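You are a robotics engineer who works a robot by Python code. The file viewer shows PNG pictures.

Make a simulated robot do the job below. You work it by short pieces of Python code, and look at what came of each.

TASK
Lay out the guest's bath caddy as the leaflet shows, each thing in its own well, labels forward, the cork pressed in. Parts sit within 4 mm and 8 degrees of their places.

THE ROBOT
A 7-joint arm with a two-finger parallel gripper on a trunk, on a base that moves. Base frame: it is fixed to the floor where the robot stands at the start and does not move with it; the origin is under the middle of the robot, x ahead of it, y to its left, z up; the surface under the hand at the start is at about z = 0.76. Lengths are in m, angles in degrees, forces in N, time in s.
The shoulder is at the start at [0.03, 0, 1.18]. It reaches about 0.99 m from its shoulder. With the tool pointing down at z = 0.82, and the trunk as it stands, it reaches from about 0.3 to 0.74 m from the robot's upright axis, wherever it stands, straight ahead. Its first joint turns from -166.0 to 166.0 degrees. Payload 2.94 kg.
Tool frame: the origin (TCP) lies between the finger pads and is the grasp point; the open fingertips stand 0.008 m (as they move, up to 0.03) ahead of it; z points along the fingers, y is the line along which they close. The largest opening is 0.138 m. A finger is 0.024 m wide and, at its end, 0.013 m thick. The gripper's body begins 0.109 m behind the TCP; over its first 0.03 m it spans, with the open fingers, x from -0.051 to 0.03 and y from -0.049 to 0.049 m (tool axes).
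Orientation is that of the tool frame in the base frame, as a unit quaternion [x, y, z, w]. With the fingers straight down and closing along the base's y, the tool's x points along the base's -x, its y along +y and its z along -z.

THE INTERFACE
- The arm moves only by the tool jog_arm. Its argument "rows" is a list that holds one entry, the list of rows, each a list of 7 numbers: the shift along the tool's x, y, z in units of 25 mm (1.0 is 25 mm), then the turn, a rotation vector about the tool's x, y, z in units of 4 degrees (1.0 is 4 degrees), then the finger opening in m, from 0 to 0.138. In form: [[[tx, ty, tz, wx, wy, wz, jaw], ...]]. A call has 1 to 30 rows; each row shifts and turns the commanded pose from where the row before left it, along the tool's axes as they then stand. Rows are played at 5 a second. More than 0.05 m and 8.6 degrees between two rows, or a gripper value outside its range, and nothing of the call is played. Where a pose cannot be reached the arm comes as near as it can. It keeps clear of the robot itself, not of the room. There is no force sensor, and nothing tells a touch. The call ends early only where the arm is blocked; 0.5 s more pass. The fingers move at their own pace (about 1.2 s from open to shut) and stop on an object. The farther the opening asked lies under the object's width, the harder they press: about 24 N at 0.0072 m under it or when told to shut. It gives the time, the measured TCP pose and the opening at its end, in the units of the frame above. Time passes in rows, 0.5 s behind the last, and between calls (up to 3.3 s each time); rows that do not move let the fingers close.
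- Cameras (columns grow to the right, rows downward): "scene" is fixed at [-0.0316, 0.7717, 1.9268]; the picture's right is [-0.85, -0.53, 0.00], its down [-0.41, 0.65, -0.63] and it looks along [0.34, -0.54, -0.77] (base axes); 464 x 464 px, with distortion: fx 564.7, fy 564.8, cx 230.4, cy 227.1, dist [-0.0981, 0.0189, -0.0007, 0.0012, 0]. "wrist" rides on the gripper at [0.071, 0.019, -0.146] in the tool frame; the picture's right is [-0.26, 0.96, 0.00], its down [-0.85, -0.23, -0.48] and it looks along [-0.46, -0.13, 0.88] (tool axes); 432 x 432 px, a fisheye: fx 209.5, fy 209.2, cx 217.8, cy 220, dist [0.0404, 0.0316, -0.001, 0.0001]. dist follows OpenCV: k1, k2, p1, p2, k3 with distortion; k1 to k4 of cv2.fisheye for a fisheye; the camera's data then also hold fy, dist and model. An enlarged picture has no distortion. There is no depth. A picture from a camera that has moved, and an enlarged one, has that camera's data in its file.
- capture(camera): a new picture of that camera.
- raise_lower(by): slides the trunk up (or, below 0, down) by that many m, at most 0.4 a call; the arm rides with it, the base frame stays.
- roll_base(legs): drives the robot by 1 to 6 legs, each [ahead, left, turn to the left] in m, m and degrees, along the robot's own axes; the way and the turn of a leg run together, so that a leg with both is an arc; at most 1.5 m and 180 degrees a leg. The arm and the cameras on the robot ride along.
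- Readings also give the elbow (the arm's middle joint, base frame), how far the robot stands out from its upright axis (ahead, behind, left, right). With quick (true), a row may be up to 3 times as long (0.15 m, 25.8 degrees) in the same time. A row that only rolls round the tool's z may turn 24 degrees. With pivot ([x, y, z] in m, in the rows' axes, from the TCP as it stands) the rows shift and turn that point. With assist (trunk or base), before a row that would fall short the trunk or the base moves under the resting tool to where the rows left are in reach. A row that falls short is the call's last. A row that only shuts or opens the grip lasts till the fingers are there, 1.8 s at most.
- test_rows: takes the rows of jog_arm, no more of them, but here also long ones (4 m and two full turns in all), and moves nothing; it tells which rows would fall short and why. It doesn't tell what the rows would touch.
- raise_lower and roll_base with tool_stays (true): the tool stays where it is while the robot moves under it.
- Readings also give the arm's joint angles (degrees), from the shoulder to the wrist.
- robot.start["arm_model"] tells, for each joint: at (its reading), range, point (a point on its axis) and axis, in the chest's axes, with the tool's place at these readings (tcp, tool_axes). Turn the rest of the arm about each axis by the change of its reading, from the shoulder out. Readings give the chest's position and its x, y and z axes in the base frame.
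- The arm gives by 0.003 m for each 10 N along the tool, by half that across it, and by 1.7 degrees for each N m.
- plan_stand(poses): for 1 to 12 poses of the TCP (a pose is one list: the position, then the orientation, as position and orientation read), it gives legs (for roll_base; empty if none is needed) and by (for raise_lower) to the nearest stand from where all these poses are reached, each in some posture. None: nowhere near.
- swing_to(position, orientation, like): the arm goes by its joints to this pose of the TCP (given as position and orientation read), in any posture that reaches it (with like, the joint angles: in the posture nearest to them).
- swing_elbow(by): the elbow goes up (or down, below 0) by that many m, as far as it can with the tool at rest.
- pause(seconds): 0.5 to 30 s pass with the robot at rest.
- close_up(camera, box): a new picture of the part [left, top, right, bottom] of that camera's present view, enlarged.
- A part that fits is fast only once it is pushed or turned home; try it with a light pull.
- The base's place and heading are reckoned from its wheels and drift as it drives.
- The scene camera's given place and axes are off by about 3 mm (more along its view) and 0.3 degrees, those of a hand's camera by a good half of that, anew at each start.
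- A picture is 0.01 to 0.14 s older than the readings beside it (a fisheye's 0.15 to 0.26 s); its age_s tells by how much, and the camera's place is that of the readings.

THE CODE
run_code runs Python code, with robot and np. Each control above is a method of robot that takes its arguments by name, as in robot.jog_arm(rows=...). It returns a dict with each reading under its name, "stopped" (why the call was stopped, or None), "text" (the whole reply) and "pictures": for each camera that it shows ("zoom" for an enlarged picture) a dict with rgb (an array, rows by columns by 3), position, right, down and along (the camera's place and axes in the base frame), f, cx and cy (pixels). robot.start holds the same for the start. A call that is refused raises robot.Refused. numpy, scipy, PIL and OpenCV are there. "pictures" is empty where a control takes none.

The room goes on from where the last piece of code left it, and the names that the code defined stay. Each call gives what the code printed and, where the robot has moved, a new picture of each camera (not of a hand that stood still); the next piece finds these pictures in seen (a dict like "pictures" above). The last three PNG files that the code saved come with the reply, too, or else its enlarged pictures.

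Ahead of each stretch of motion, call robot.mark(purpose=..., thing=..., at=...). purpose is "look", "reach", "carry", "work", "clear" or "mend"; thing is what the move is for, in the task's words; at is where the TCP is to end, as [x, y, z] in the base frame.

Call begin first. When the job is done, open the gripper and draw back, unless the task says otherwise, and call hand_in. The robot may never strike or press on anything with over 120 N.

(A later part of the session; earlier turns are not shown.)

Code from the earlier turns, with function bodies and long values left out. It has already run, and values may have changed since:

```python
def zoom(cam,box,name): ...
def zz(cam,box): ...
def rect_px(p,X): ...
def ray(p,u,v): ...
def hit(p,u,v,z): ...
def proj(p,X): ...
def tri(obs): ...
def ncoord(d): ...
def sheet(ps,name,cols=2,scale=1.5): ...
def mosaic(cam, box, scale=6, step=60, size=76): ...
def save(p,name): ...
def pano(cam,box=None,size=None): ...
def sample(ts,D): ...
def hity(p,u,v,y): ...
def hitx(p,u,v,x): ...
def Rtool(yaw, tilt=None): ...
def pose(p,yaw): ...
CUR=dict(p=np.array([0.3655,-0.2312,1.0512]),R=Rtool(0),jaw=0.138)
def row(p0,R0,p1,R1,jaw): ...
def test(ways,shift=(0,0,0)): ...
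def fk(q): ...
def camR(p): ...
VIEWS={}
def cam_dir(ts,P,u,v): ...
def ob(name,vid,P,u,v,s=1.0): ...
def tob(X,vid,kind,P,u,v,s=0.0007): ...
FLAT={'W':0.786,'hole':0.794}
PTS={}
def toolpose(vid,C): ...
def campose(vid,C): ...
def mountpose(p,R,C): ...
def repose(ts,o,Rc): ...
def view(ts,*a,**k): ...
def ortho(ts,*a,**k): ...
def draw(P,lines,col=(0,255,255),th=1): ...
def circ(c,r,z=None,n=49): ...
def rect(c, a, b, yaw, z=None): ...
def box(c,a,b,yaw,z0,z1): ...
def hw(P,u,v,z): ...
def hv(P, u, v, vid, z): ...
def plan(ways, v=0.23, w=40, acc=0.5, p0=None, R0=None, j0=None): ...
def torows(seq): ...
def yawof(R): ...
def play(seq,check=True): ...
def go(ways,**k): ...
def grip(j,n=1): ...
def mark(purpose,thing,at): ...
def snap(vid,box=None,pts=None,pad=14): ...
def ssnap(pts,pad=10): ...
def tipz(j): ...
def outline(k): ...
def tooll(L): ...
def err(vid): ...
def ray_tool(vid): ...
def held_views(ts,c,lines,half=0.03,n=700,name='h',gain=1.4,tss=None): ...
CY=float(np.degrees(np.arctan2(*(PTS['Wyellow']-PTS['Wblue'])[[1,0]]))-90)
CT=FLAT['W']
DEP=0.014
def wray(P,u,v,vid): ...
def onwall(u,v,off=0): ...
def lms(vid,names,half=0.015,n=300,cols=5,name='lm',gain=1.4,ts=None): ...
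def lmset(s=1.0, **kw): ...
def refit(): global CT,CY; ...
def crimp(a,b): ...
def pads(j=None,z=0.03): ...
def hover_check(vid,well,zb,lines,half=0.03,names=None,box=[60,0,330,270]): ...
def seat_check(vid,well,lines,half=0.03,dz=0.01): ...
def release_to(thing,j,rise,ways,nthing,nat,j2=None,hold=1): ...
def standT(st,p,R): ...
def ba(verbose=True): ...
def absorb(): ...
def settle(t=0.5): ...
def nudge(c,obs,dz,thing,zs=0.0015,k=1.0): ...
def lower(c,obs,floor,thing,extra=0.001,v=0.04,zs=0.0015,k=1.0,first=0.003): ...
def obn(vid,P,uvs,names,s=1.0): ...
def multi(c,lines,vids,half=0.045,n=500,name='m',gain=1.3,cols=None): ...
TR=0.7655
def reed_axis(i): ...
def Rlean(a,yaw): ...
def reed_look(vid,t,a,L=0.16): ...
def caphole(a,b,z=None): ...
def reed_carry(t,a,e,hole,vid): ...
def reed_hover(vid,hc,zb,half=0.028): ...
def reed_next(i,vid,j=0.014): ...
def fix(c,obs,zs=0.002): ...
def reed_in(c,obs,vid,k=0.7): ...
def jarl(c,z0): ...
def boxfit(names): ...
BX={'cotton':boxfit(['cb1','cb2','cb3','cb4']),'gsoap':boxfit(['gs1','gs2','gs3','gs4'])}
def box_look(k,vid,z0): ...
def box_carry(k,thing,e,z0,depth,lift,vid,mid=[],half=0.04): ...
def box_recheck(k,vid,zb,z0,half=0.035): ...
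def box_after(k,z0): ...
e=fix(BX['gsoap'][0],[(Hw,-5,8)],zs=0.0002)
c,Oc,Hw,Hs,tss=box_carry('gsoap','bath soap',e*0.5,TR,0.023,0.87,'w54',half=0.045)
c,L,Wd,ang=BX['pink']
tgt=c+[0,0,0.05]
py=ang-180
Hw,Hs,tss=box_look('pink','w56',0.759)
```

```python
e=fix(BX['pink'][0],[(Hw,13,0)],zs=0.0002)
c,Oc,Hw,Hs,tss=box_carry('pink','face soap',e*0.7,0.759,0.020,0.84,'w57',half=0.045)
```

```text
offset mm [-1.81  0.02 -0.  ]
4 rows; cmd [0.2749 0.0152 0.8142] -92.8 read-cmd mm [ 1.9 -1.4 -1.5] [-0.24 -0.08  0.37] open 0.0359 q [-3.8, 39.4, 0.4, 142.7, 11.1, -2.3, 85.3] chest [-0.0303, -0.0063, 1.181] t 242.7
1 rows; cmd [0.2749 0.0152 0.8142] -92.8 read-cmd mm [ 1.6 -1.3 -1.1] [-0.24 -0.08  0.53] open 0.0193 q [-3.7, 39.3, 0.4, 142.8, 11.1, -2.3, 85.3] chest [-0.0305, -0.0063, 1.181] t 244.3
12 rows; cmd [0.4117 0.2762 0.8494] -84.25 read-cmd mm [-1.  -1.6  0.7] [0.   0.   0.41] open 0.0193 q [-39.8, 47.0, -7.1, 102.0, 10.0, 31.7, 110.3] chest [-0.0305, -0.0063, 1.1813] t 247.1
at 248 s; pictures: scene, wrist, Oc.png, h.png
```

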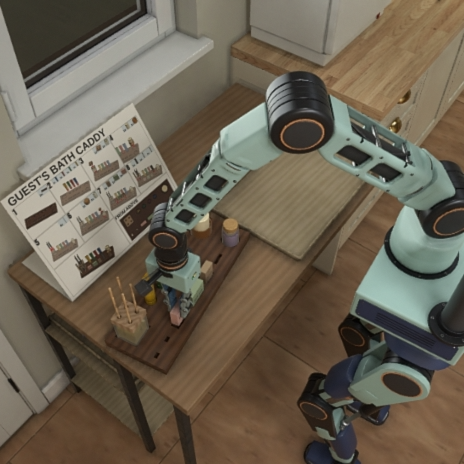

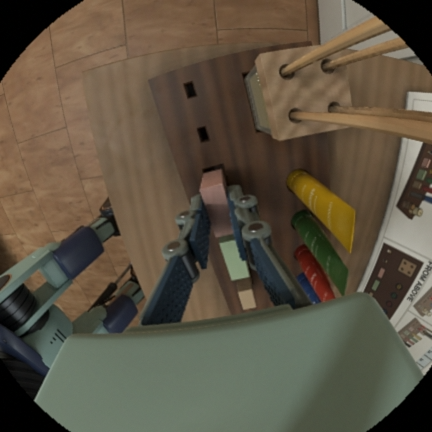

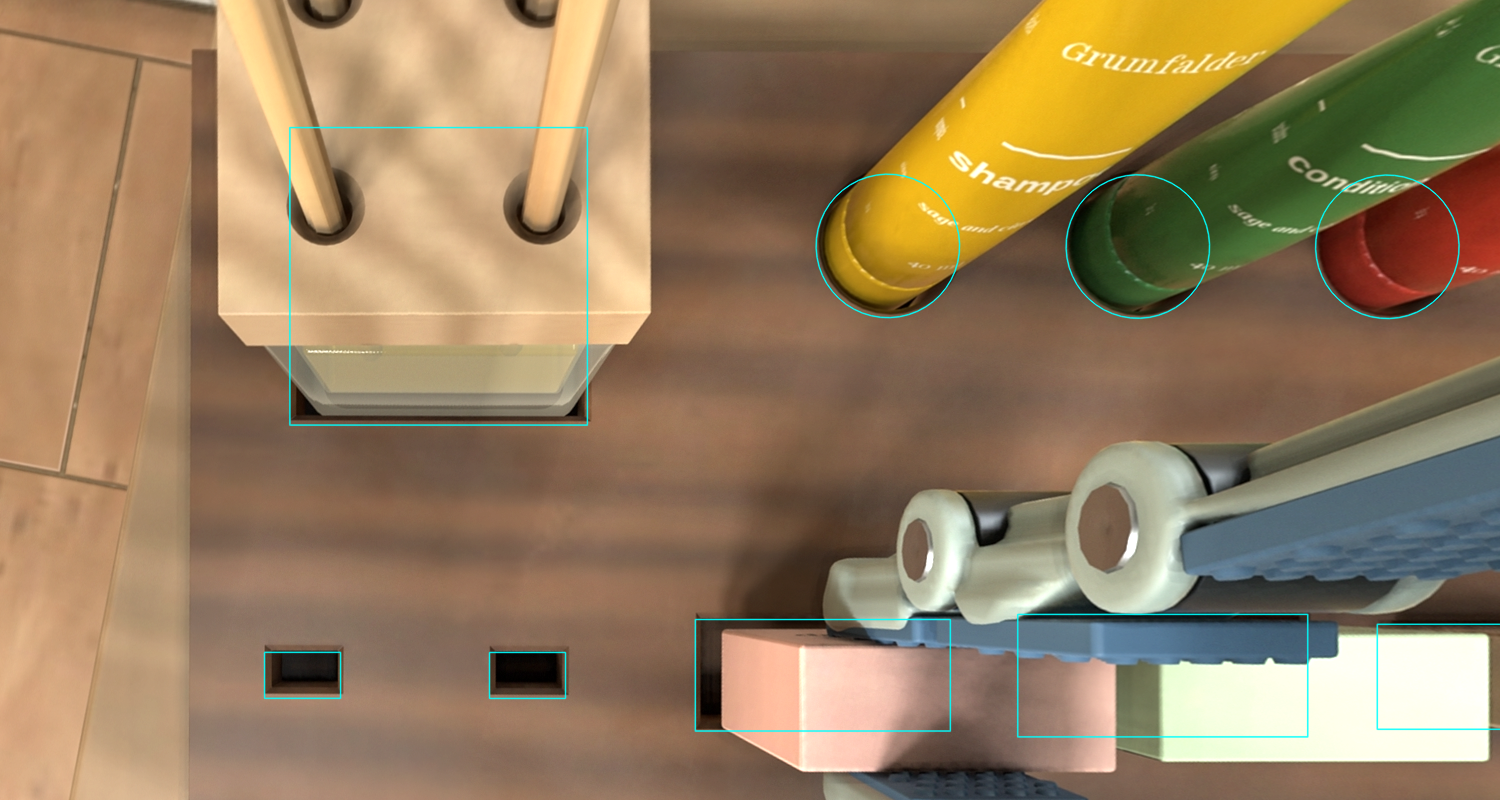

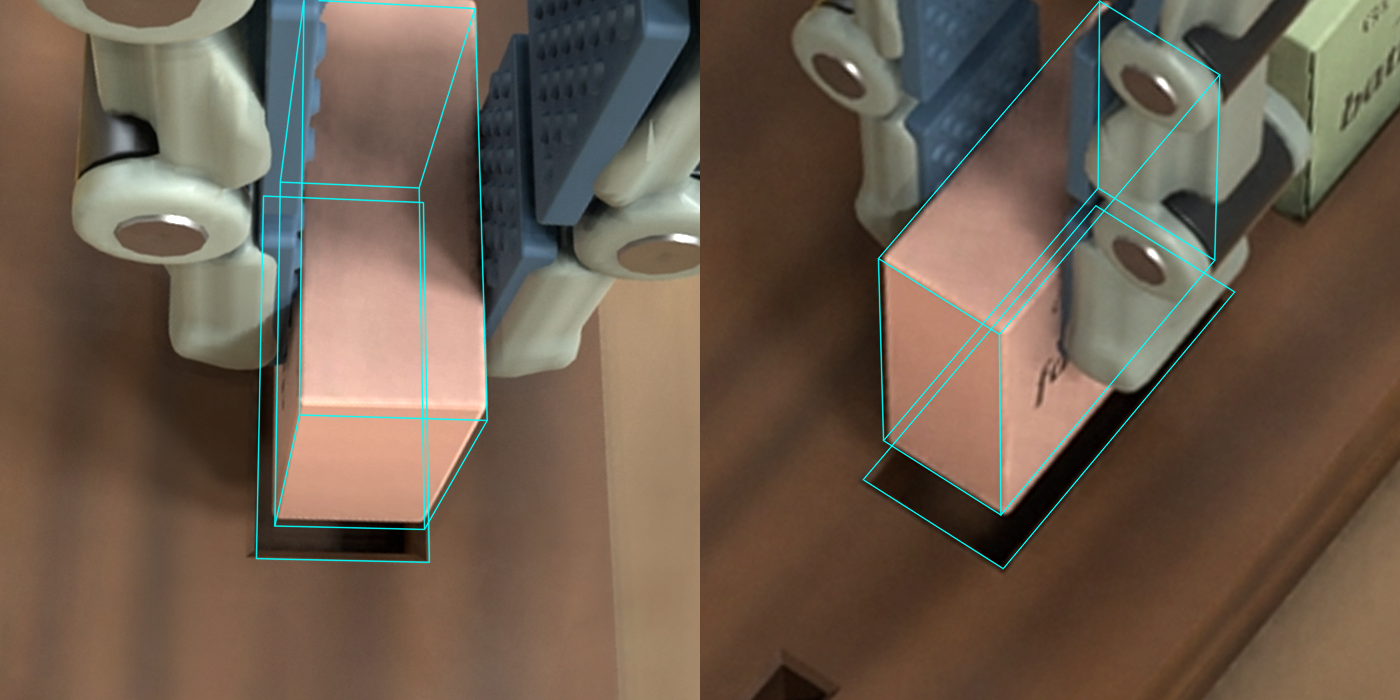

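```python
for k,v in dict(white=(304,670),black=(529,670)).items(): ob('W'+k,'w57',Oc,*v,s=0.8)
VIEWS['w57']['loose']=2
r=lower(c,[(Hw,6,-5),(Hs,4,-1)],CT-DEP,'face soap',k=0.6,extra=0.0)
_=box_recheck('pink','w58',CT-DEP,0.759,half=0.05)
refit()
RZ=FLAT['hole'];print(RZ)
cm=np.array([0.532,-0.41,0.84])
MC=multi(cm,[],['s','w0','w8'],half=0.06,n=600,name='m',gain=1.8)
MB=multi([0.538,-0.305,0.865],[],['s','w0','w8'],half=0.09,n=650,name='m2',gain=1.3)
```

```text
offset mm [-0.58 -0.37  0.61]
4 rows; cmd [0.412  0.2764 0.8258] -84.25 read-cmd mm [-0.2 -2.4  0.7] [-0.08 -0.08  0.41] open 0.0193 q [-39.5, 50.0, -6.8, 100.8, 10.4, 29.8, 109.9] chest [-0.0306, -0.0064, 1.1814] t 249.1
cost 73.0 scene [-0.8791  1.477  -1.161 ] [-0.1013  0.2981 -0.0183] mount [1.9643 0.1883 0.8879] [-0.0088  0.0406  0.1636]
stand 1 [ 0.0073 -0.0056 -0.051 ] [ 0.0039  0.0226 -0.0009]
stand 2 [-0.0446 -0.0955 -0.106 ] [ 0.001  -0.0083  0.01  ]
w50 [-0.23 -2.24 -0.24] [-0.08  0.01  0.01]
w54 [0.55 0.41 0.04] [ 0.02 -0.02  0.01]
w57 [-0.79  0.36  0.05] [0.01 0.02 0.02]
CY 5.746117445296903 CT 0.7852160821293367
0.7919428194682301
at 250 s; pictures: scene, wrist, h.png, m.png, m2.png
```

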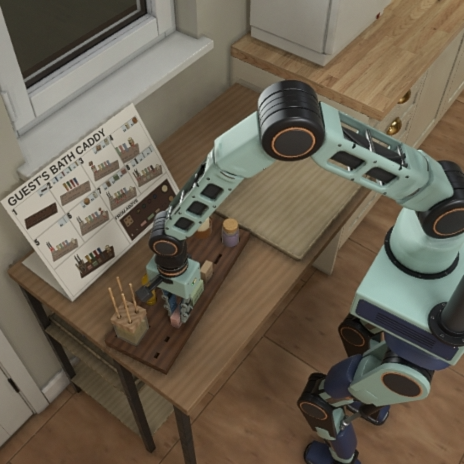

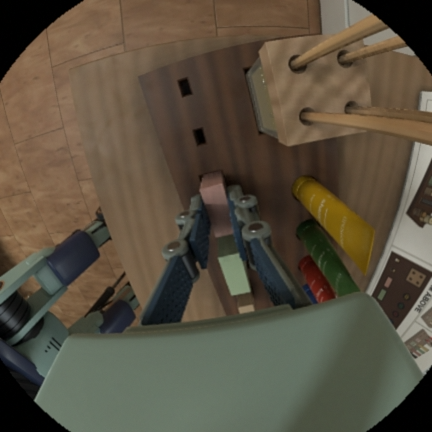

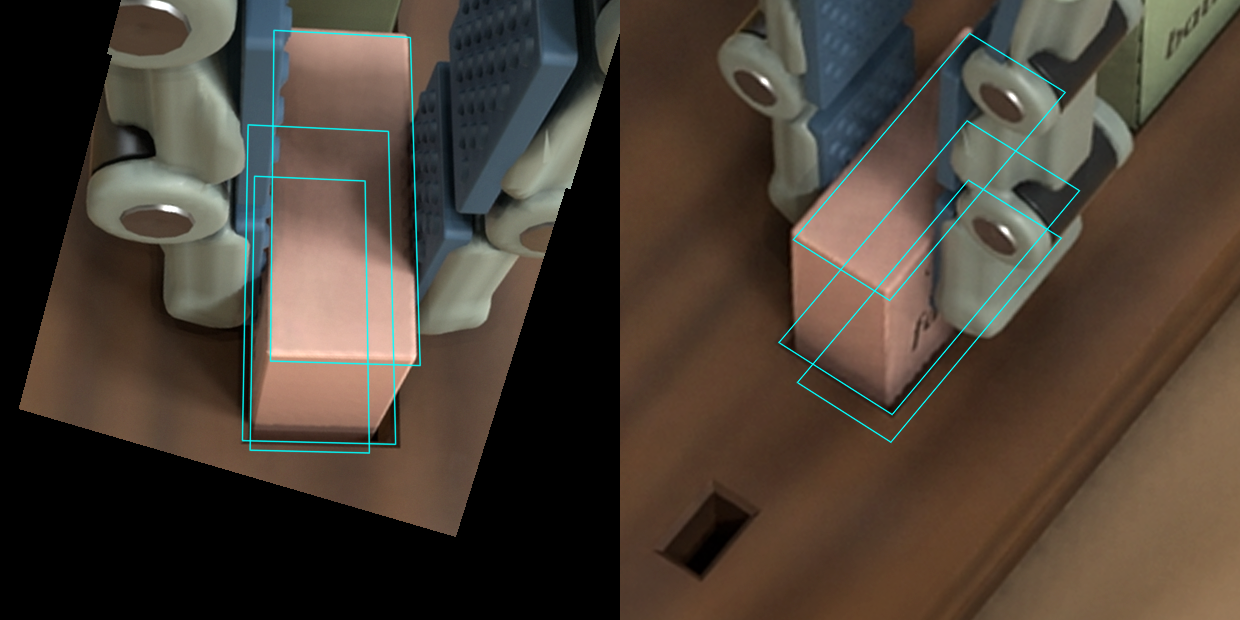

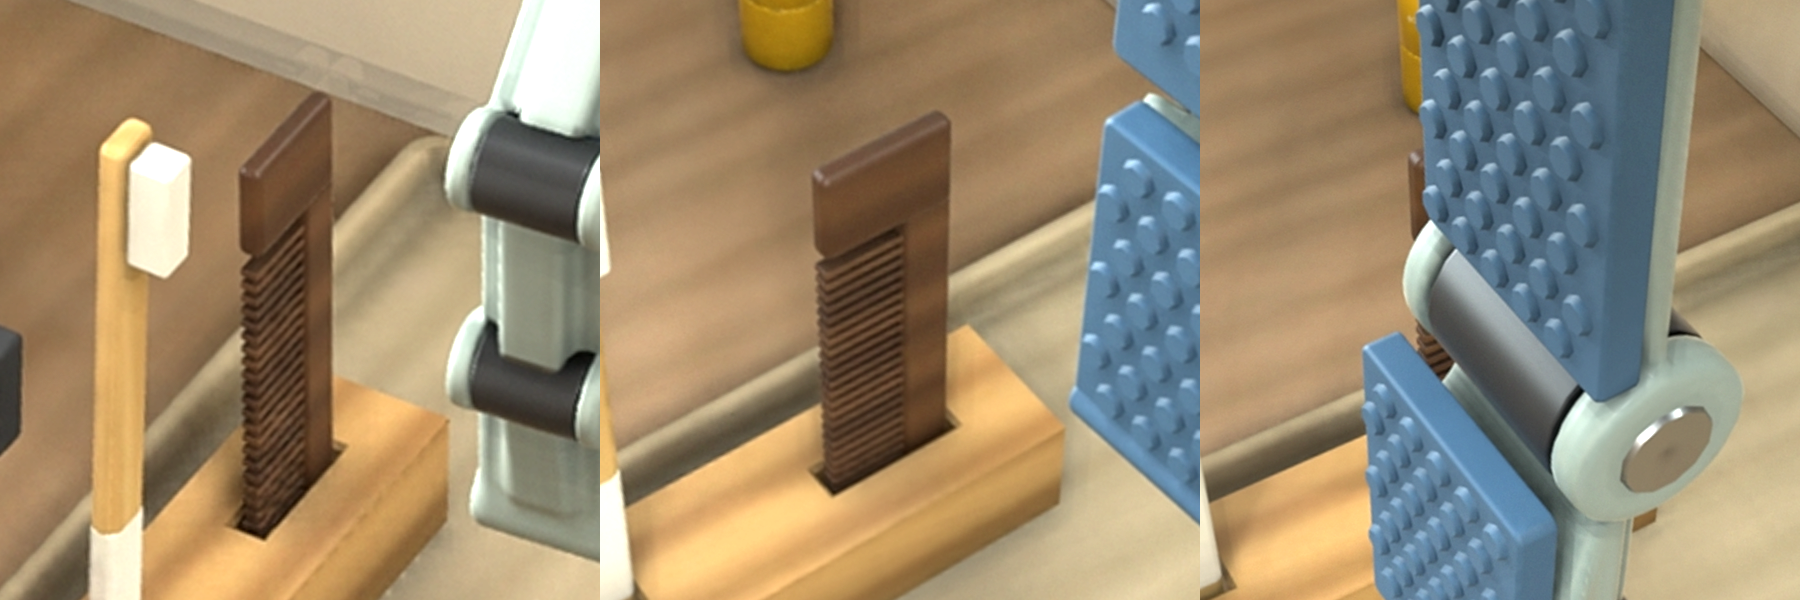

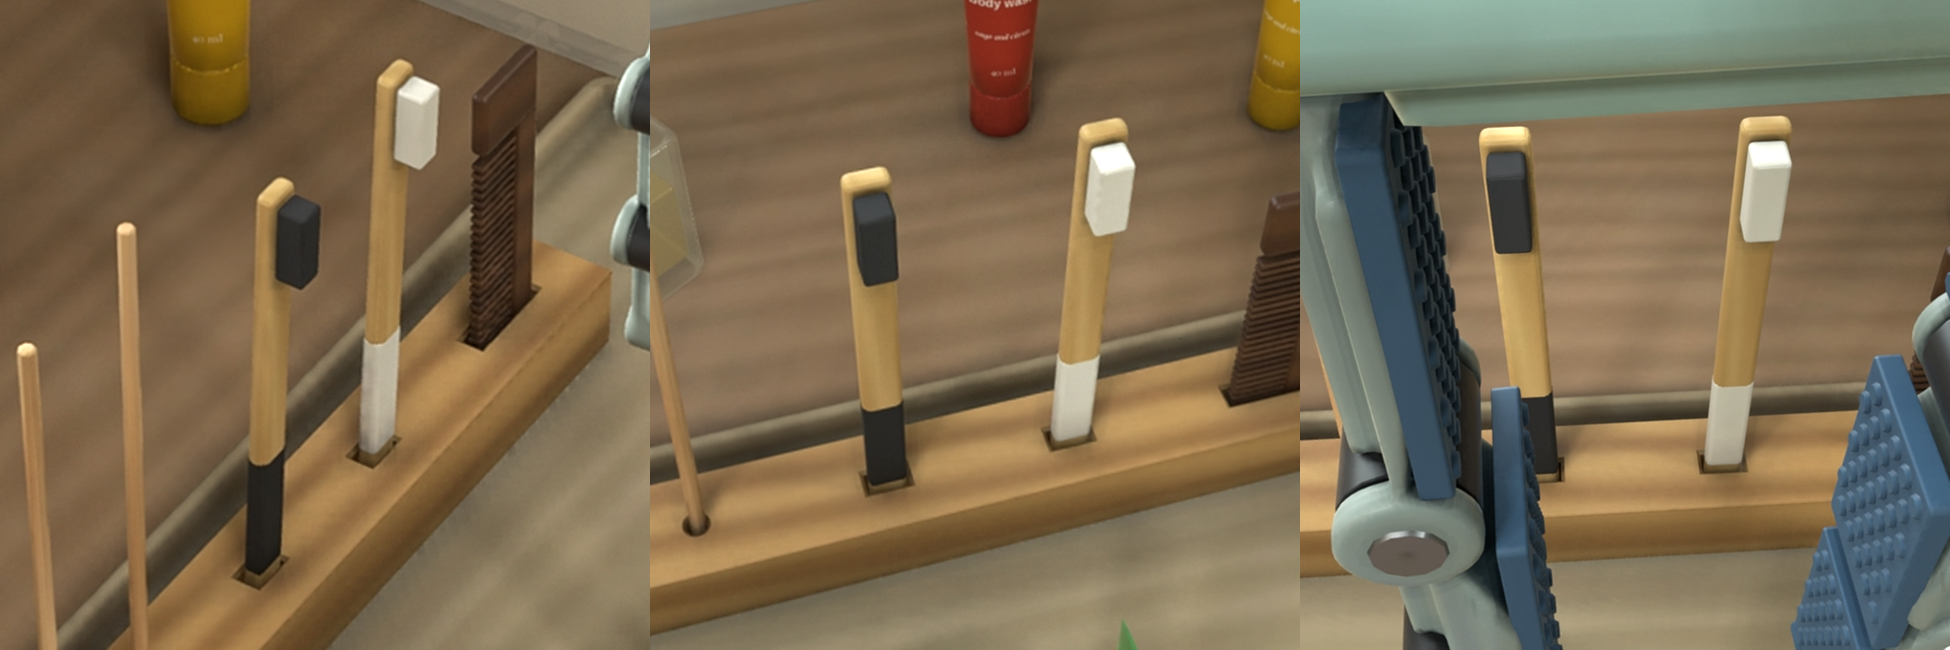

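```python
c1=tri([(MC[0],249,171),(MC[1],222,175)]);c2=tri([(MC[0],325,96),(MC[1],341,117)]);print(c1,c2)
s1=tri([(MC[0],231,523),(MC[1],208,474)]);s3=tri([(MC[0],349,449),(MC[1],363,427)]);s2=tri([(MC[0],264,539),(MC[1],233,496)]);print(s1,s2,s3)
RY=float(np.degrees(np.arctan2(*(PTS['hole1']-PTS['hole4'])[[1,0]]))-90);print('rack yaw',RY)
ITEM={}
ITEM['comb']=((c1[0]+c2[0])/2,(s1[0]+s3[0])/2)
tk=tri([(MB[0],275,193),(MB[1],215,179),(MB[2],205,135)]);tw=tri([(MB[0],395,73),(MB[1],453,130),(MB[2],465,125)])
sk=tri([(MB[0],262,572),(MB[1],237,483)]);sw=tri([(MB[0],374,452),(MB[1],419,438),(MB[2],422,462)]);print(tk,tw,sk,sw)
ITEM['black']=(tk[0],sk[0]);ITEM['white']=(tw[0],sw[0])
for k,(t,s) in ITEM.items(): d=t-s;print(k,t,s,np.degrees(np.arctan2(d[:2],d[2])))
def bar(t,a,yaw,wx,wy,L):
    R=Rlean(a,yaw);q=np.array([[1,1],[1,-1],[-1,-1],[-1,1],[1,1]])*[wx/2,wy/2]
    r0=t+R.apply(np.c_[q,np.zeros(5)]);r1=t+R.apply(np.c_[q,np.full(5,L)]);return [r0,r1]+[np.array([r0[i],r1[i]]) for i in range(4)]
def axis_of(k):
    t,s=ITEM[k];d=t-s;d[:2]*=0.93;return t.copy(),d/np.linalg.norm(d)
t,a=axis_of('comb');ims=multi(t-a*0.045,bar(t,a,RY,0.005,0.03,t[2]-RZ),['s','w0'],half=0.055,n=550,name=None,gain=1.6)
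t,a=axis_of('white');ims+=multi(t-a*0.07,bar(t,a,RY,0.0055,0.0115,t[2]-RZ),['s','w8'],half=0.08,n=550,name=None,gain=1.2)
sheet(ims,'m',4,1)
ims=[]
for k,ts in(('black',VIEWS['w57']['ts']),('white',VIEWS['w57']['ts']),('white',VIEWS['w13']['ts']),('comb',VIEWS['w42']['ts']),('comb',VIEWS['w24']['ts'])):
    P=ortho(ts,PTS['W'+k],CT,half=0.013 if k!='comb' else 0.021,n=400,ang=CY,gain=2.2);draw(P,[outline(k)]);ims.append(P)
sheet(ims,'d',5,1)
```

```text
(array([ 0.5355, -0.3944,  0.8831]), [0.0, 0.0]) (array([ 0.5309, -0.4192,  0.8858]), [0.0002, 0.0002])
(array([ 0.5371, -0.3889,  0.7951]), [0.0002, 0.0002]) (array([ 0.5307, -0.3906,  0.7921]), [0.0, 0.0]) (array([ 0.5277, -0.4244,  0.7911]), [0.0001, 0.0001])
rack yaw -4.789985761098563
(array([ 0.5384, -0.2774,  0.9326]), [0.0001, 0.0002, 0.0001]) (array([ 0.5332, -0.337 ,  0.933 ]), [0.0002, 0.0001, 0.0002]) (array([ 0.5435, -0.2778,  0.791 ]), [0.0001, 0.0001]) (array([ 0.5393, -0.3379,  0.7905]), [0.0002, 0.0002, 0.0004])
comb [ 0.5332 -0.4068  0.8845] [ 0.5324 -0.4066  0.7931] [ 0.5239 -0.0933]
black [ 0.5384 -0.2774  0.9326] [ 0.5435 -0.2778  0.791 ] [-2.0678  0.1596]
white [ 0.5332 -0.337   0.933 ] [ 0.5393 -0.3379  0.7905] [-2.4713  0.3754]
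at 250 s; pictures: d.png
```

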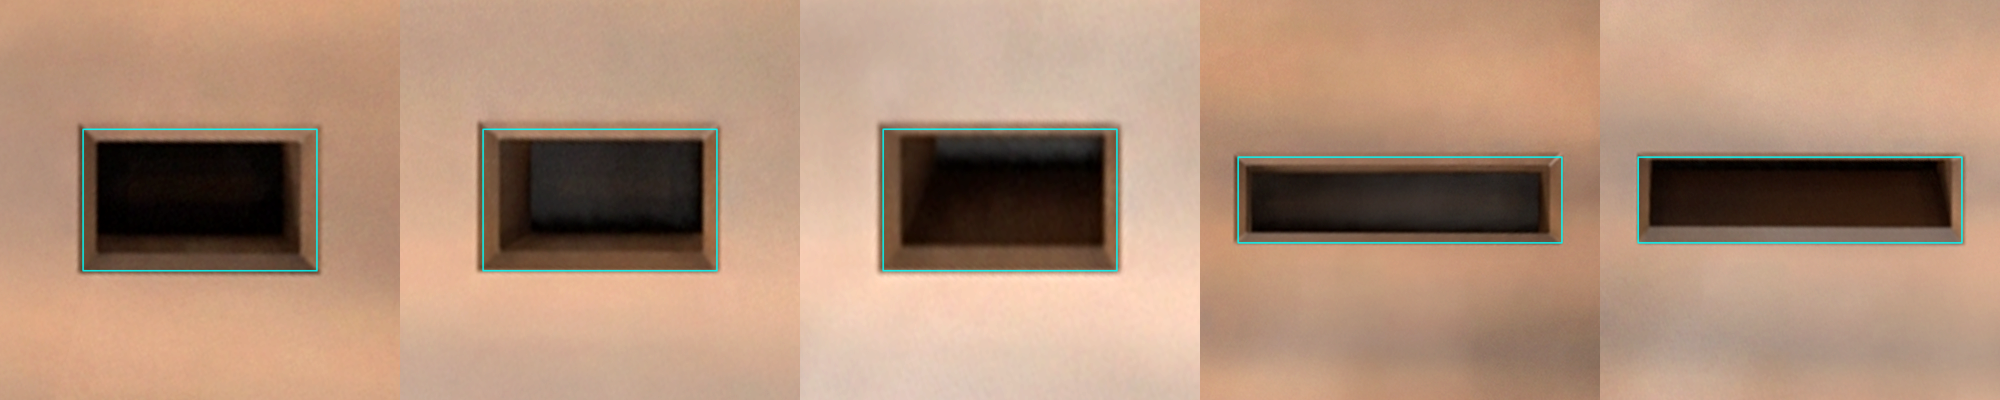

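```python
t,a=axis_of('comb');ims=multi(t-a*0.045,bar(t,a,RY,0.005,0.03,t[2]-RZ),['s','w0'],half=0.055,n=650,name=None,gain=1.6)
t,a=axis_of('white');ims+=multi(t-a*0.07,bar(t,a,RY,0.006,0.012,t[2]-RZ),['s','w8'],half=0.08,n=650,name=None,gain=1.2)
sheet(ims,'m',2,1)
```

```text
at 250 s; pictures: m.png
```

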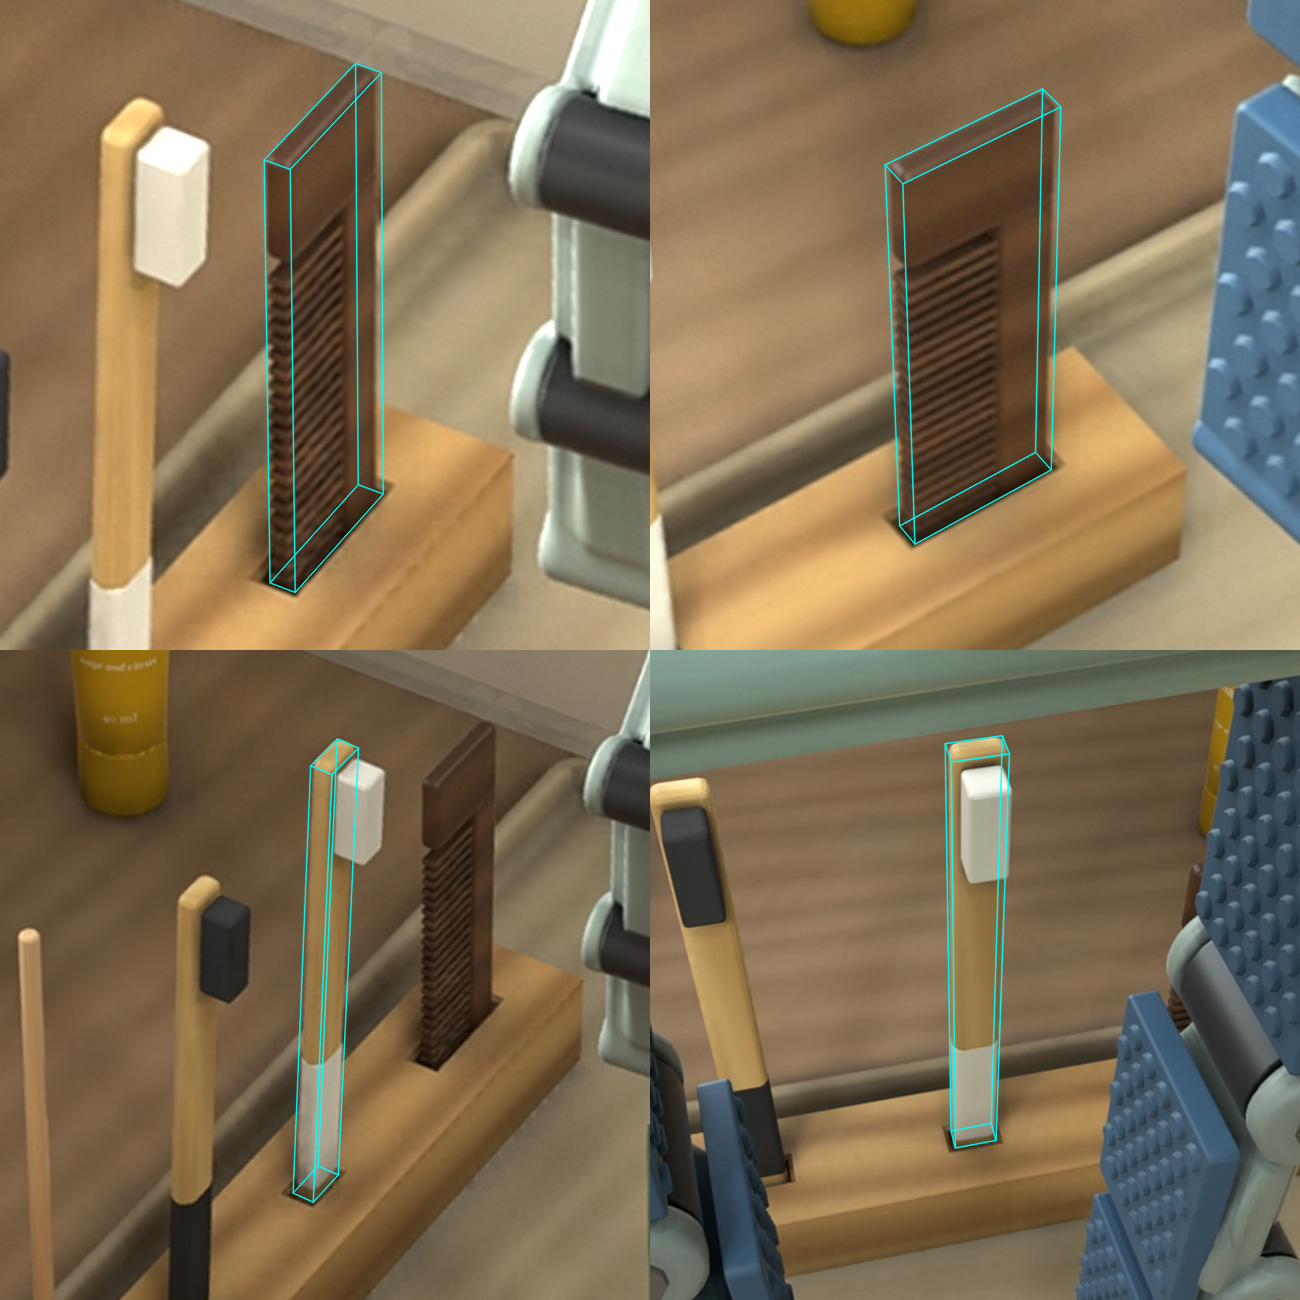

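```python
mark('carry','face soap',CUR['p']-[0,0,0.001]);play([(CUR['p']-[0,0,0.001],CUR['R'],CUR['jaw'])])
t,a=axis_of('comb');Rr=Rlean(a,RY-90);tgt=t+a*0.047
r=release_to('face soap',0.034,0.085,[([0.47,-0.2,0.985],-92,0.028,0.06),(t+a*0.1+[-0.003,0.005,0],Rr,0.028,0.035),(tgt,Rr,0.028)],'comb',t+a*0.011);settle()
T=snap('w59',pts=[t,t-a*0.1],pad=30)
Hw,Hs,tss=held_views(T,t-a*0.01,bar(t,a,RY,0.005,0.03,t[2]-RZ)+pads(),half=0.045,n=700,gain=1.4)
box_after('pink',0.759)
```

```text
1 rows; cmd [0.412  0.2763 0.8247] -84.24 read-cmd mm [-0.2 -2.4  1.8] [-0.    0.01  0.4 ] open 0.0193 q [-39.4, 50.0, -6.8, 100.8, 10.4, 29.7, 109.9] chest [-0.0308, -0.0065, 1.1814] t 249.9
1 rows; cmd [0.412  0.2763 0.8247] -84.24 read-cmd mm [-0.3 -3.   1.2] [-0.08 -0.08  0.4 ] open 0.034 q [-39.5, 50.3, -6.8, 100.8, 10.4, 29.6, 109.9] chest [-0.0306, -0.0064, 1.1813] t 250.6
20 rows; cmd [ 0.5336 -0.4069  0.9315] -94.79 read-cmd mm [ 3.1 -1.6  1.4] [ 0.09 -0.17  0.33] open 0.028 q [31.4, 64.3, -13.1, 49.5, 12.6, 67.8, 52.4] chest [-0.0305, -0.0063, 1.1812] t 255.0
at 255 s; pictures: scene, wrist, h.png, bo.png
```

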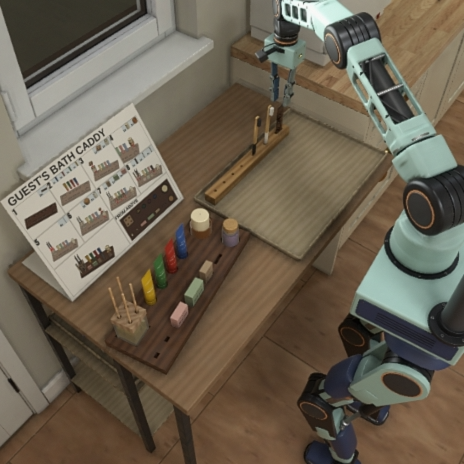

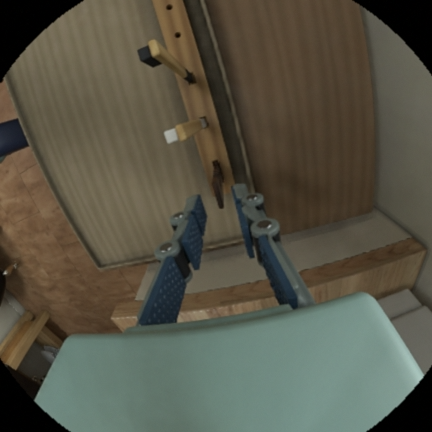

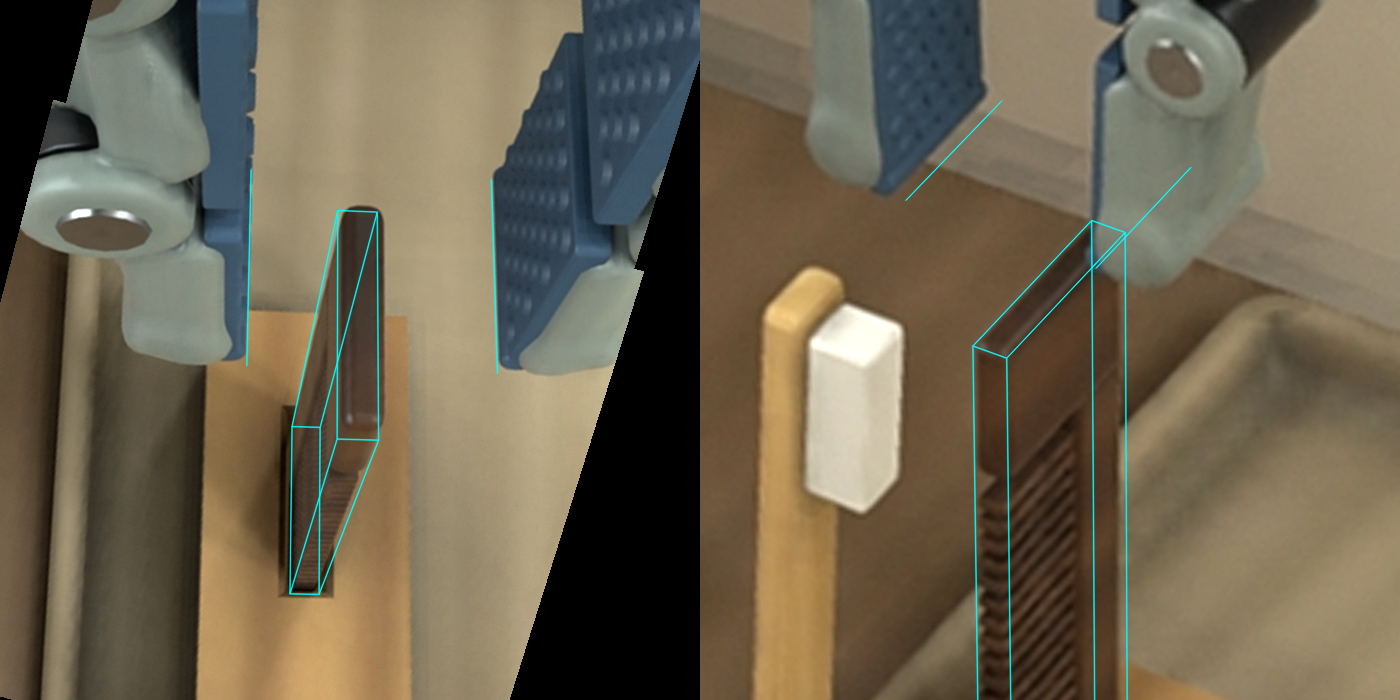

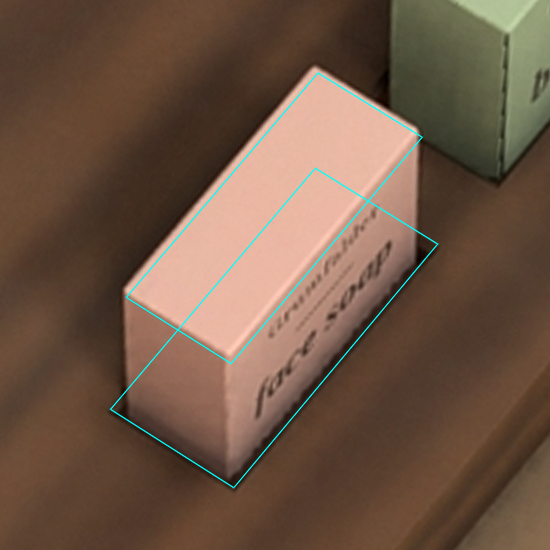

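```python
e=fix(t,[(Hw,5,-8)],zs=0.0002)
g=t+a*0.011+0.7*e*[1,1,0]
mark('reach','comb',g)
go([(g,None,0.022,0,0.07)]);settle()
r=play(grip(0.0));assert 0.002<r['opening']<0.008
w=PTS['Wcomb'];LC=0.117;h=np.array([w[0],w[1],CT+0.010+LC+0.011])
mark('carry','comb',h-[0,0,0.024])
go([(g+a*0.045,None,None,0.008,0.1),(g+[-0.012,0.002,0.085],None,None,0.025),([0.455,-0.345,1.005],-92,None,0.045),([h[0],h[1],1.005],CY-90,None,0.035),(h,None,None,0,0.09)]);settle(1.0)
def bar_hover(k,vid,zb,wx,wy,half=0.028,up=0.04):
    w=PTS['W'+k];c=np.array([w[0],w[1],zb]);T=snap(vid,pts=[c,c+[0,0,0.09]],pad=36)
    return (c,)+held_views(T,c,box(w,wx,wy,CY,zb,zb+up)+[outline(k)],half=half,gain=1.8)
c,Hw,Hs,tss=bar_hover('comb','w60',CT+0.010,0.005,0.03,half=0.032)
```

```text
offset mm [-0.71 -1.02 -0.  ]
4 rows; cmd [ 0.5328 -0.4075  0.8955] -94.79 read-cmd mm [ 3.9 -2.1  0.2] [-0.07 -0.16  0.42] open 0.0221 q [31.6, 67.3, -12.8, 49.5, 12.9, 64.7, 52.1] chest [-0.0305, -0.0063, 1.1812] t 256.6
1 rows; cmd [ 0.5328 -0.4075  0.8955] -94.79 read-cmd mm [ 3.8 -2.  -0.1] [-0.07 -0.16  0.42] open 0.0059 q [31.6, 67.2, -12.8, 49.6, 12.9, 64.6, 52.1] chest [-0.0305, -0.0063, 1.1812] t 257.9
21 rows; cmd [0.4303 0.0861 0.9232] -84.25 read-cmd mm [ 1.9 -0.6  0.3] [ 0.17 -0.15  0.42] open 0.0059 q [-16.2, 31.9, -5.4, 114.9, 5.4, 33.2, 91.0] chest [-0.0305, -0.0063, 1.1806] t 262.7
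at 264 s; pictures: scene, wrist, h.png
```

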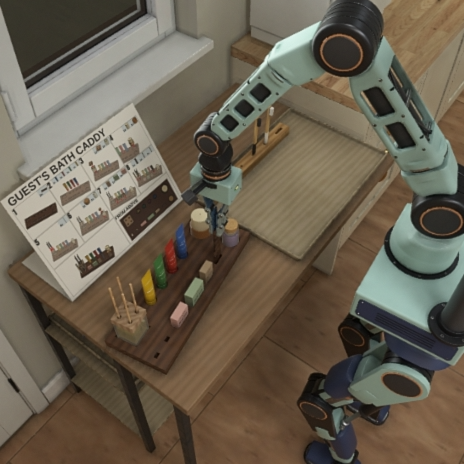

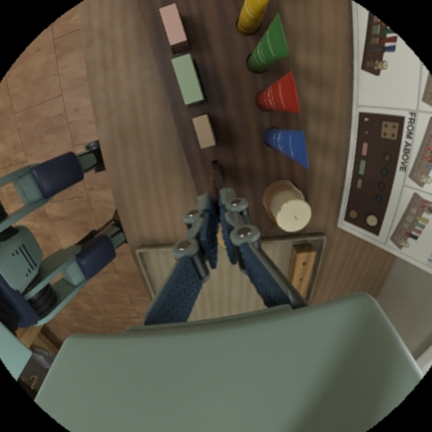

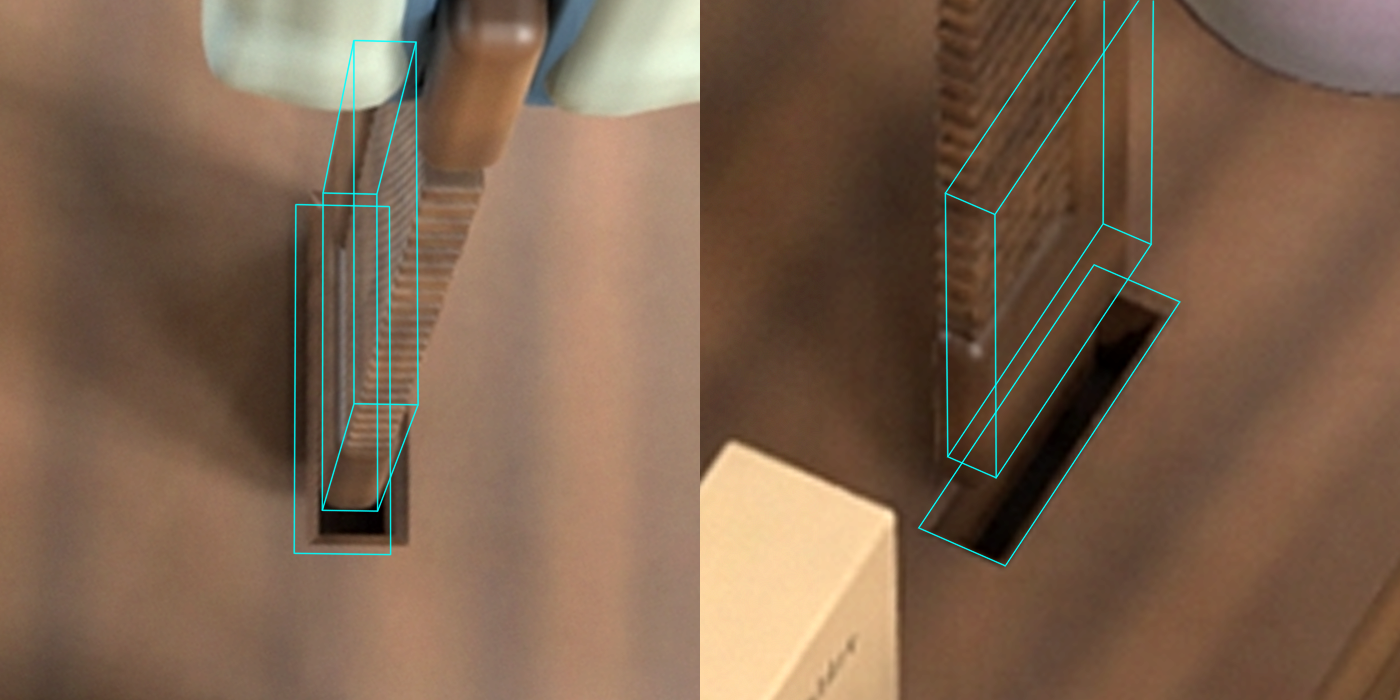

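```python
zb=nudge(c,[(Hw,-17,9),(Hs,-15,10)],0.005,'comb',k=0.7,zs=0.002);print(zb-CT)
c,Hw,Hs,tss=bar_hover('comb','w61',zb,0.006,0.03,half=0.028,up=0.015)
```

```text
offset mm [ 1.32  0.58 -1.78]
2 rows; cmd [0.4294 0.0857 0.9182] -84.25 read-cmd mm [ 1.4 -1.4  1. ] [ 0.18 -0.32  0.42] open 0.0059 q [-16.1, 32.4, -5.3, 115.2, 5.6, 32.4, 90.8] chest [-0.0305, -0.0063, 1.1806] t 264.3
0.003222412854557599
at 265 s; pictures: scene, wrist, h.png
```

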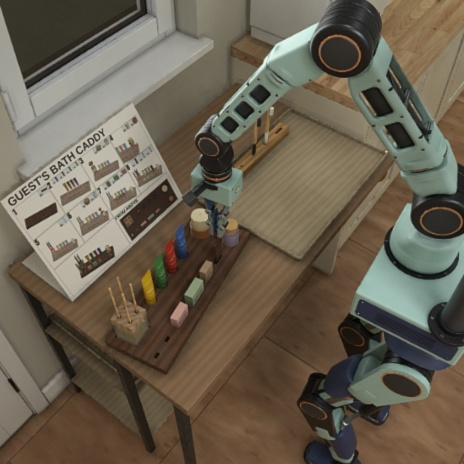

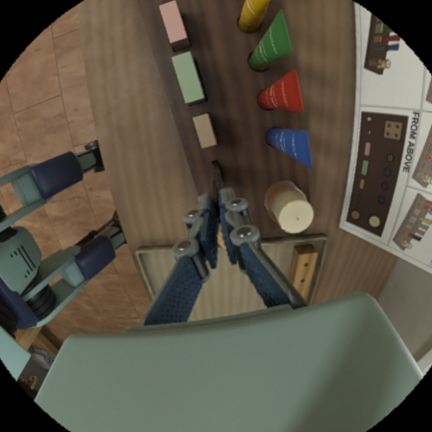

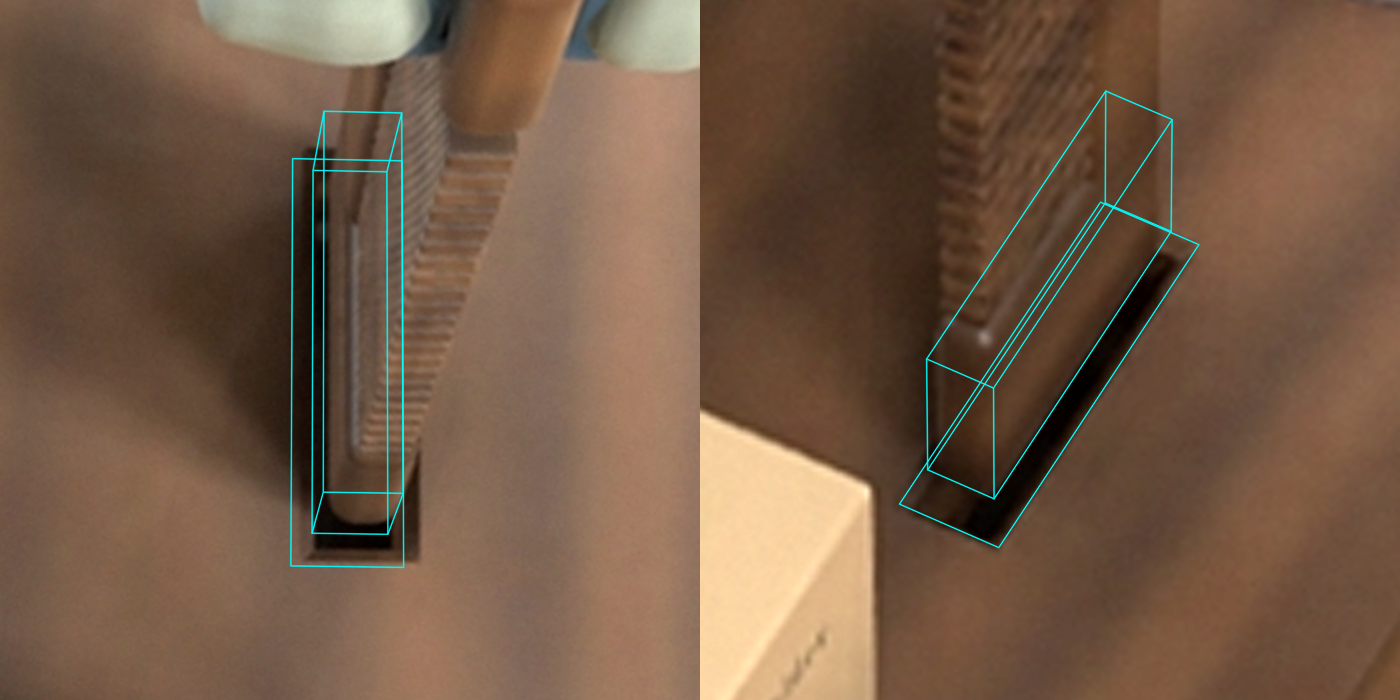

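```python
r=lower(c,[(Hw,-4,-2),(Hs,-1,-4)],CT-DEP,'comb',k=0.5,extra=0.0,first=0.0015,v=0.03)
def bar_seat(k,vid,wx,wy,L):
    w=PTS['W'+k];c=np.array([w[0],w[1],CT+0.02]);T=snap(vid,pts=[c,c+[0,0,0.1]],pad=36)
    return held_views(T,c,[outline(k)],half=0.04,n=550,gain=1.7)
_=bar_seat('comb','w62',0.006,0.03,LC)
```

```text
offset mm [ 0.3  -0.18  0.06]
4 rows; cmd [0.4293 0.0858 0.9009] -84.25 read-cmd mm [-1.  -2.1  2. ] [-0.15 -0.33  0.42] open 0.0059 q [-16.5, 34.2, -5.4, 115.5, 5.7, 30.3, 91.1] chest [-0.0306, -0.0063, 1.1807] t 266.1
at 267 s; pictures: scene, wrist, h.png
```

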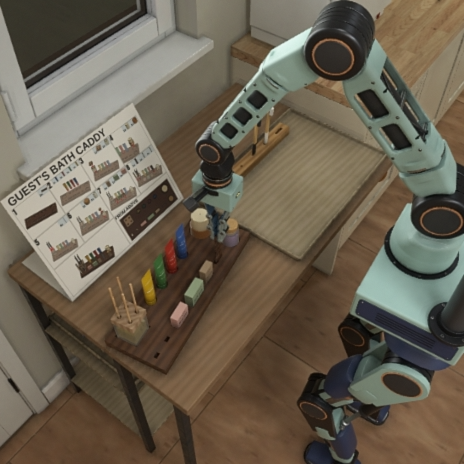

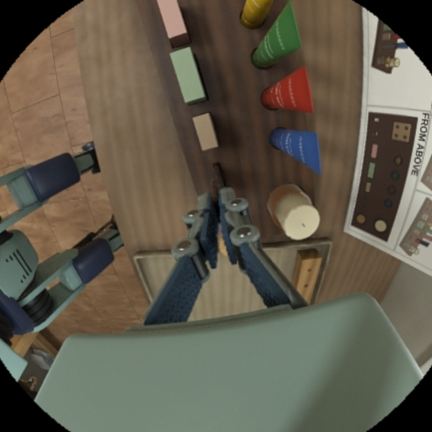

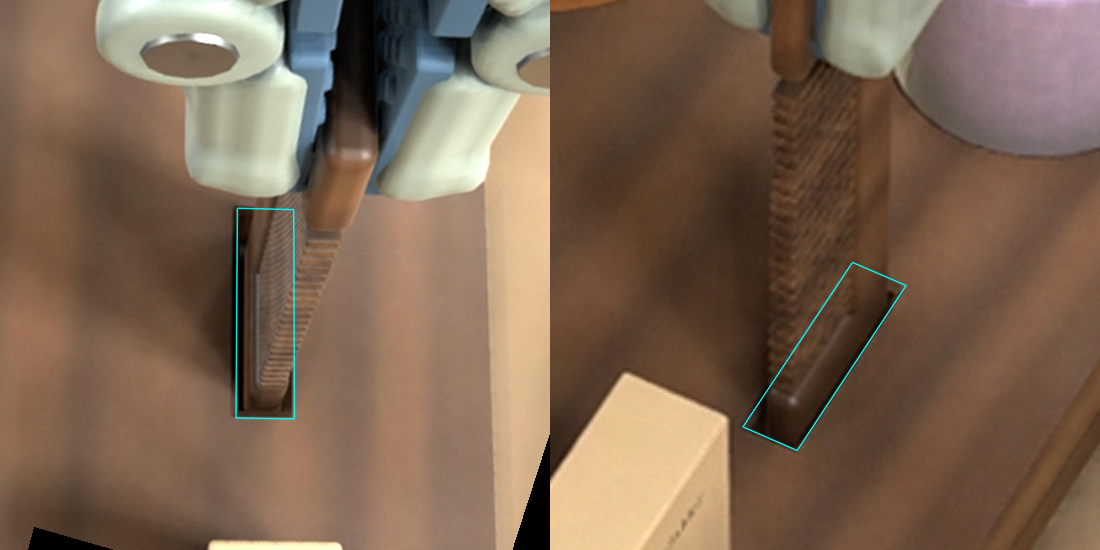

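```python
def brush_next(k,prev,j,rise,mid,vid):
    t,a=axis_of(k);Rr=Rlean(a,RY);tgt=t+a*0.047
    release_to(prev,j,rise,mid+[(t+a*0.08+[-0.005,0.008,0],Rr,0.032,0.03),(tgt,Rr,0.032)],k+' toothbrush',t+a*0.002);settle()
    T=snap(vid,pts=[t,t-a*0.14],pad=28)
    return (t,a)+held_views(T,t-a*0.01,bar(t,a,RY,0.006,0.012,t[2]-RZ)+pads(),half=0.045,n=700,gain=1.2)
t,a,Hw,Hs,tss=brush_next('black','comb',0.02,0.075,[],'w63')
def after(k,L,half=0.075):
    w=PTS['W'+k];ts=ssnap([[w[0],w[1],0.77],[w[0],w[1],0.78+L]],20);P=view(ts,[w[0],w[1],0.775+L/2],half,600);P['rgb']=np.clip(P['rgb']*1.5,0,255).astype('u1');return P,w
P,w=after('comb',0.12,0.055);draw(P,box(w,0.006,0.03,CY,CT,CT-DEP+0.118)+[outline('comb')]);save(P,'bo')
```

```text
1 rows; cmd [0.4293 0.0858 0.9009] -84.25 read-cmd mm [-0.8 -1.6  2.1] [ 0.18 -0.32  0.33] open 0.0199 q [-16.3, 34.3, -5.2, 115.6, 5.8, 29.9, 90.8] chest [-0.0305, -0.0063, 1.1806] t 267.1
15 rows; cmd [ 0.5368 -0.2772  0.9796] -4.79 read-cmd mm [ 4.  -3.1 -0.6] [0.07 0.21 0.21] open 0.0322 q [32.1, 46.4, 8.1, 75.4, -6.1, 57.1, -18.8] chest [-0.0304, -0.0063, 1.1809] t 270.7
at 271 s; pictures: scene, wrist, h.png, bo.png
```

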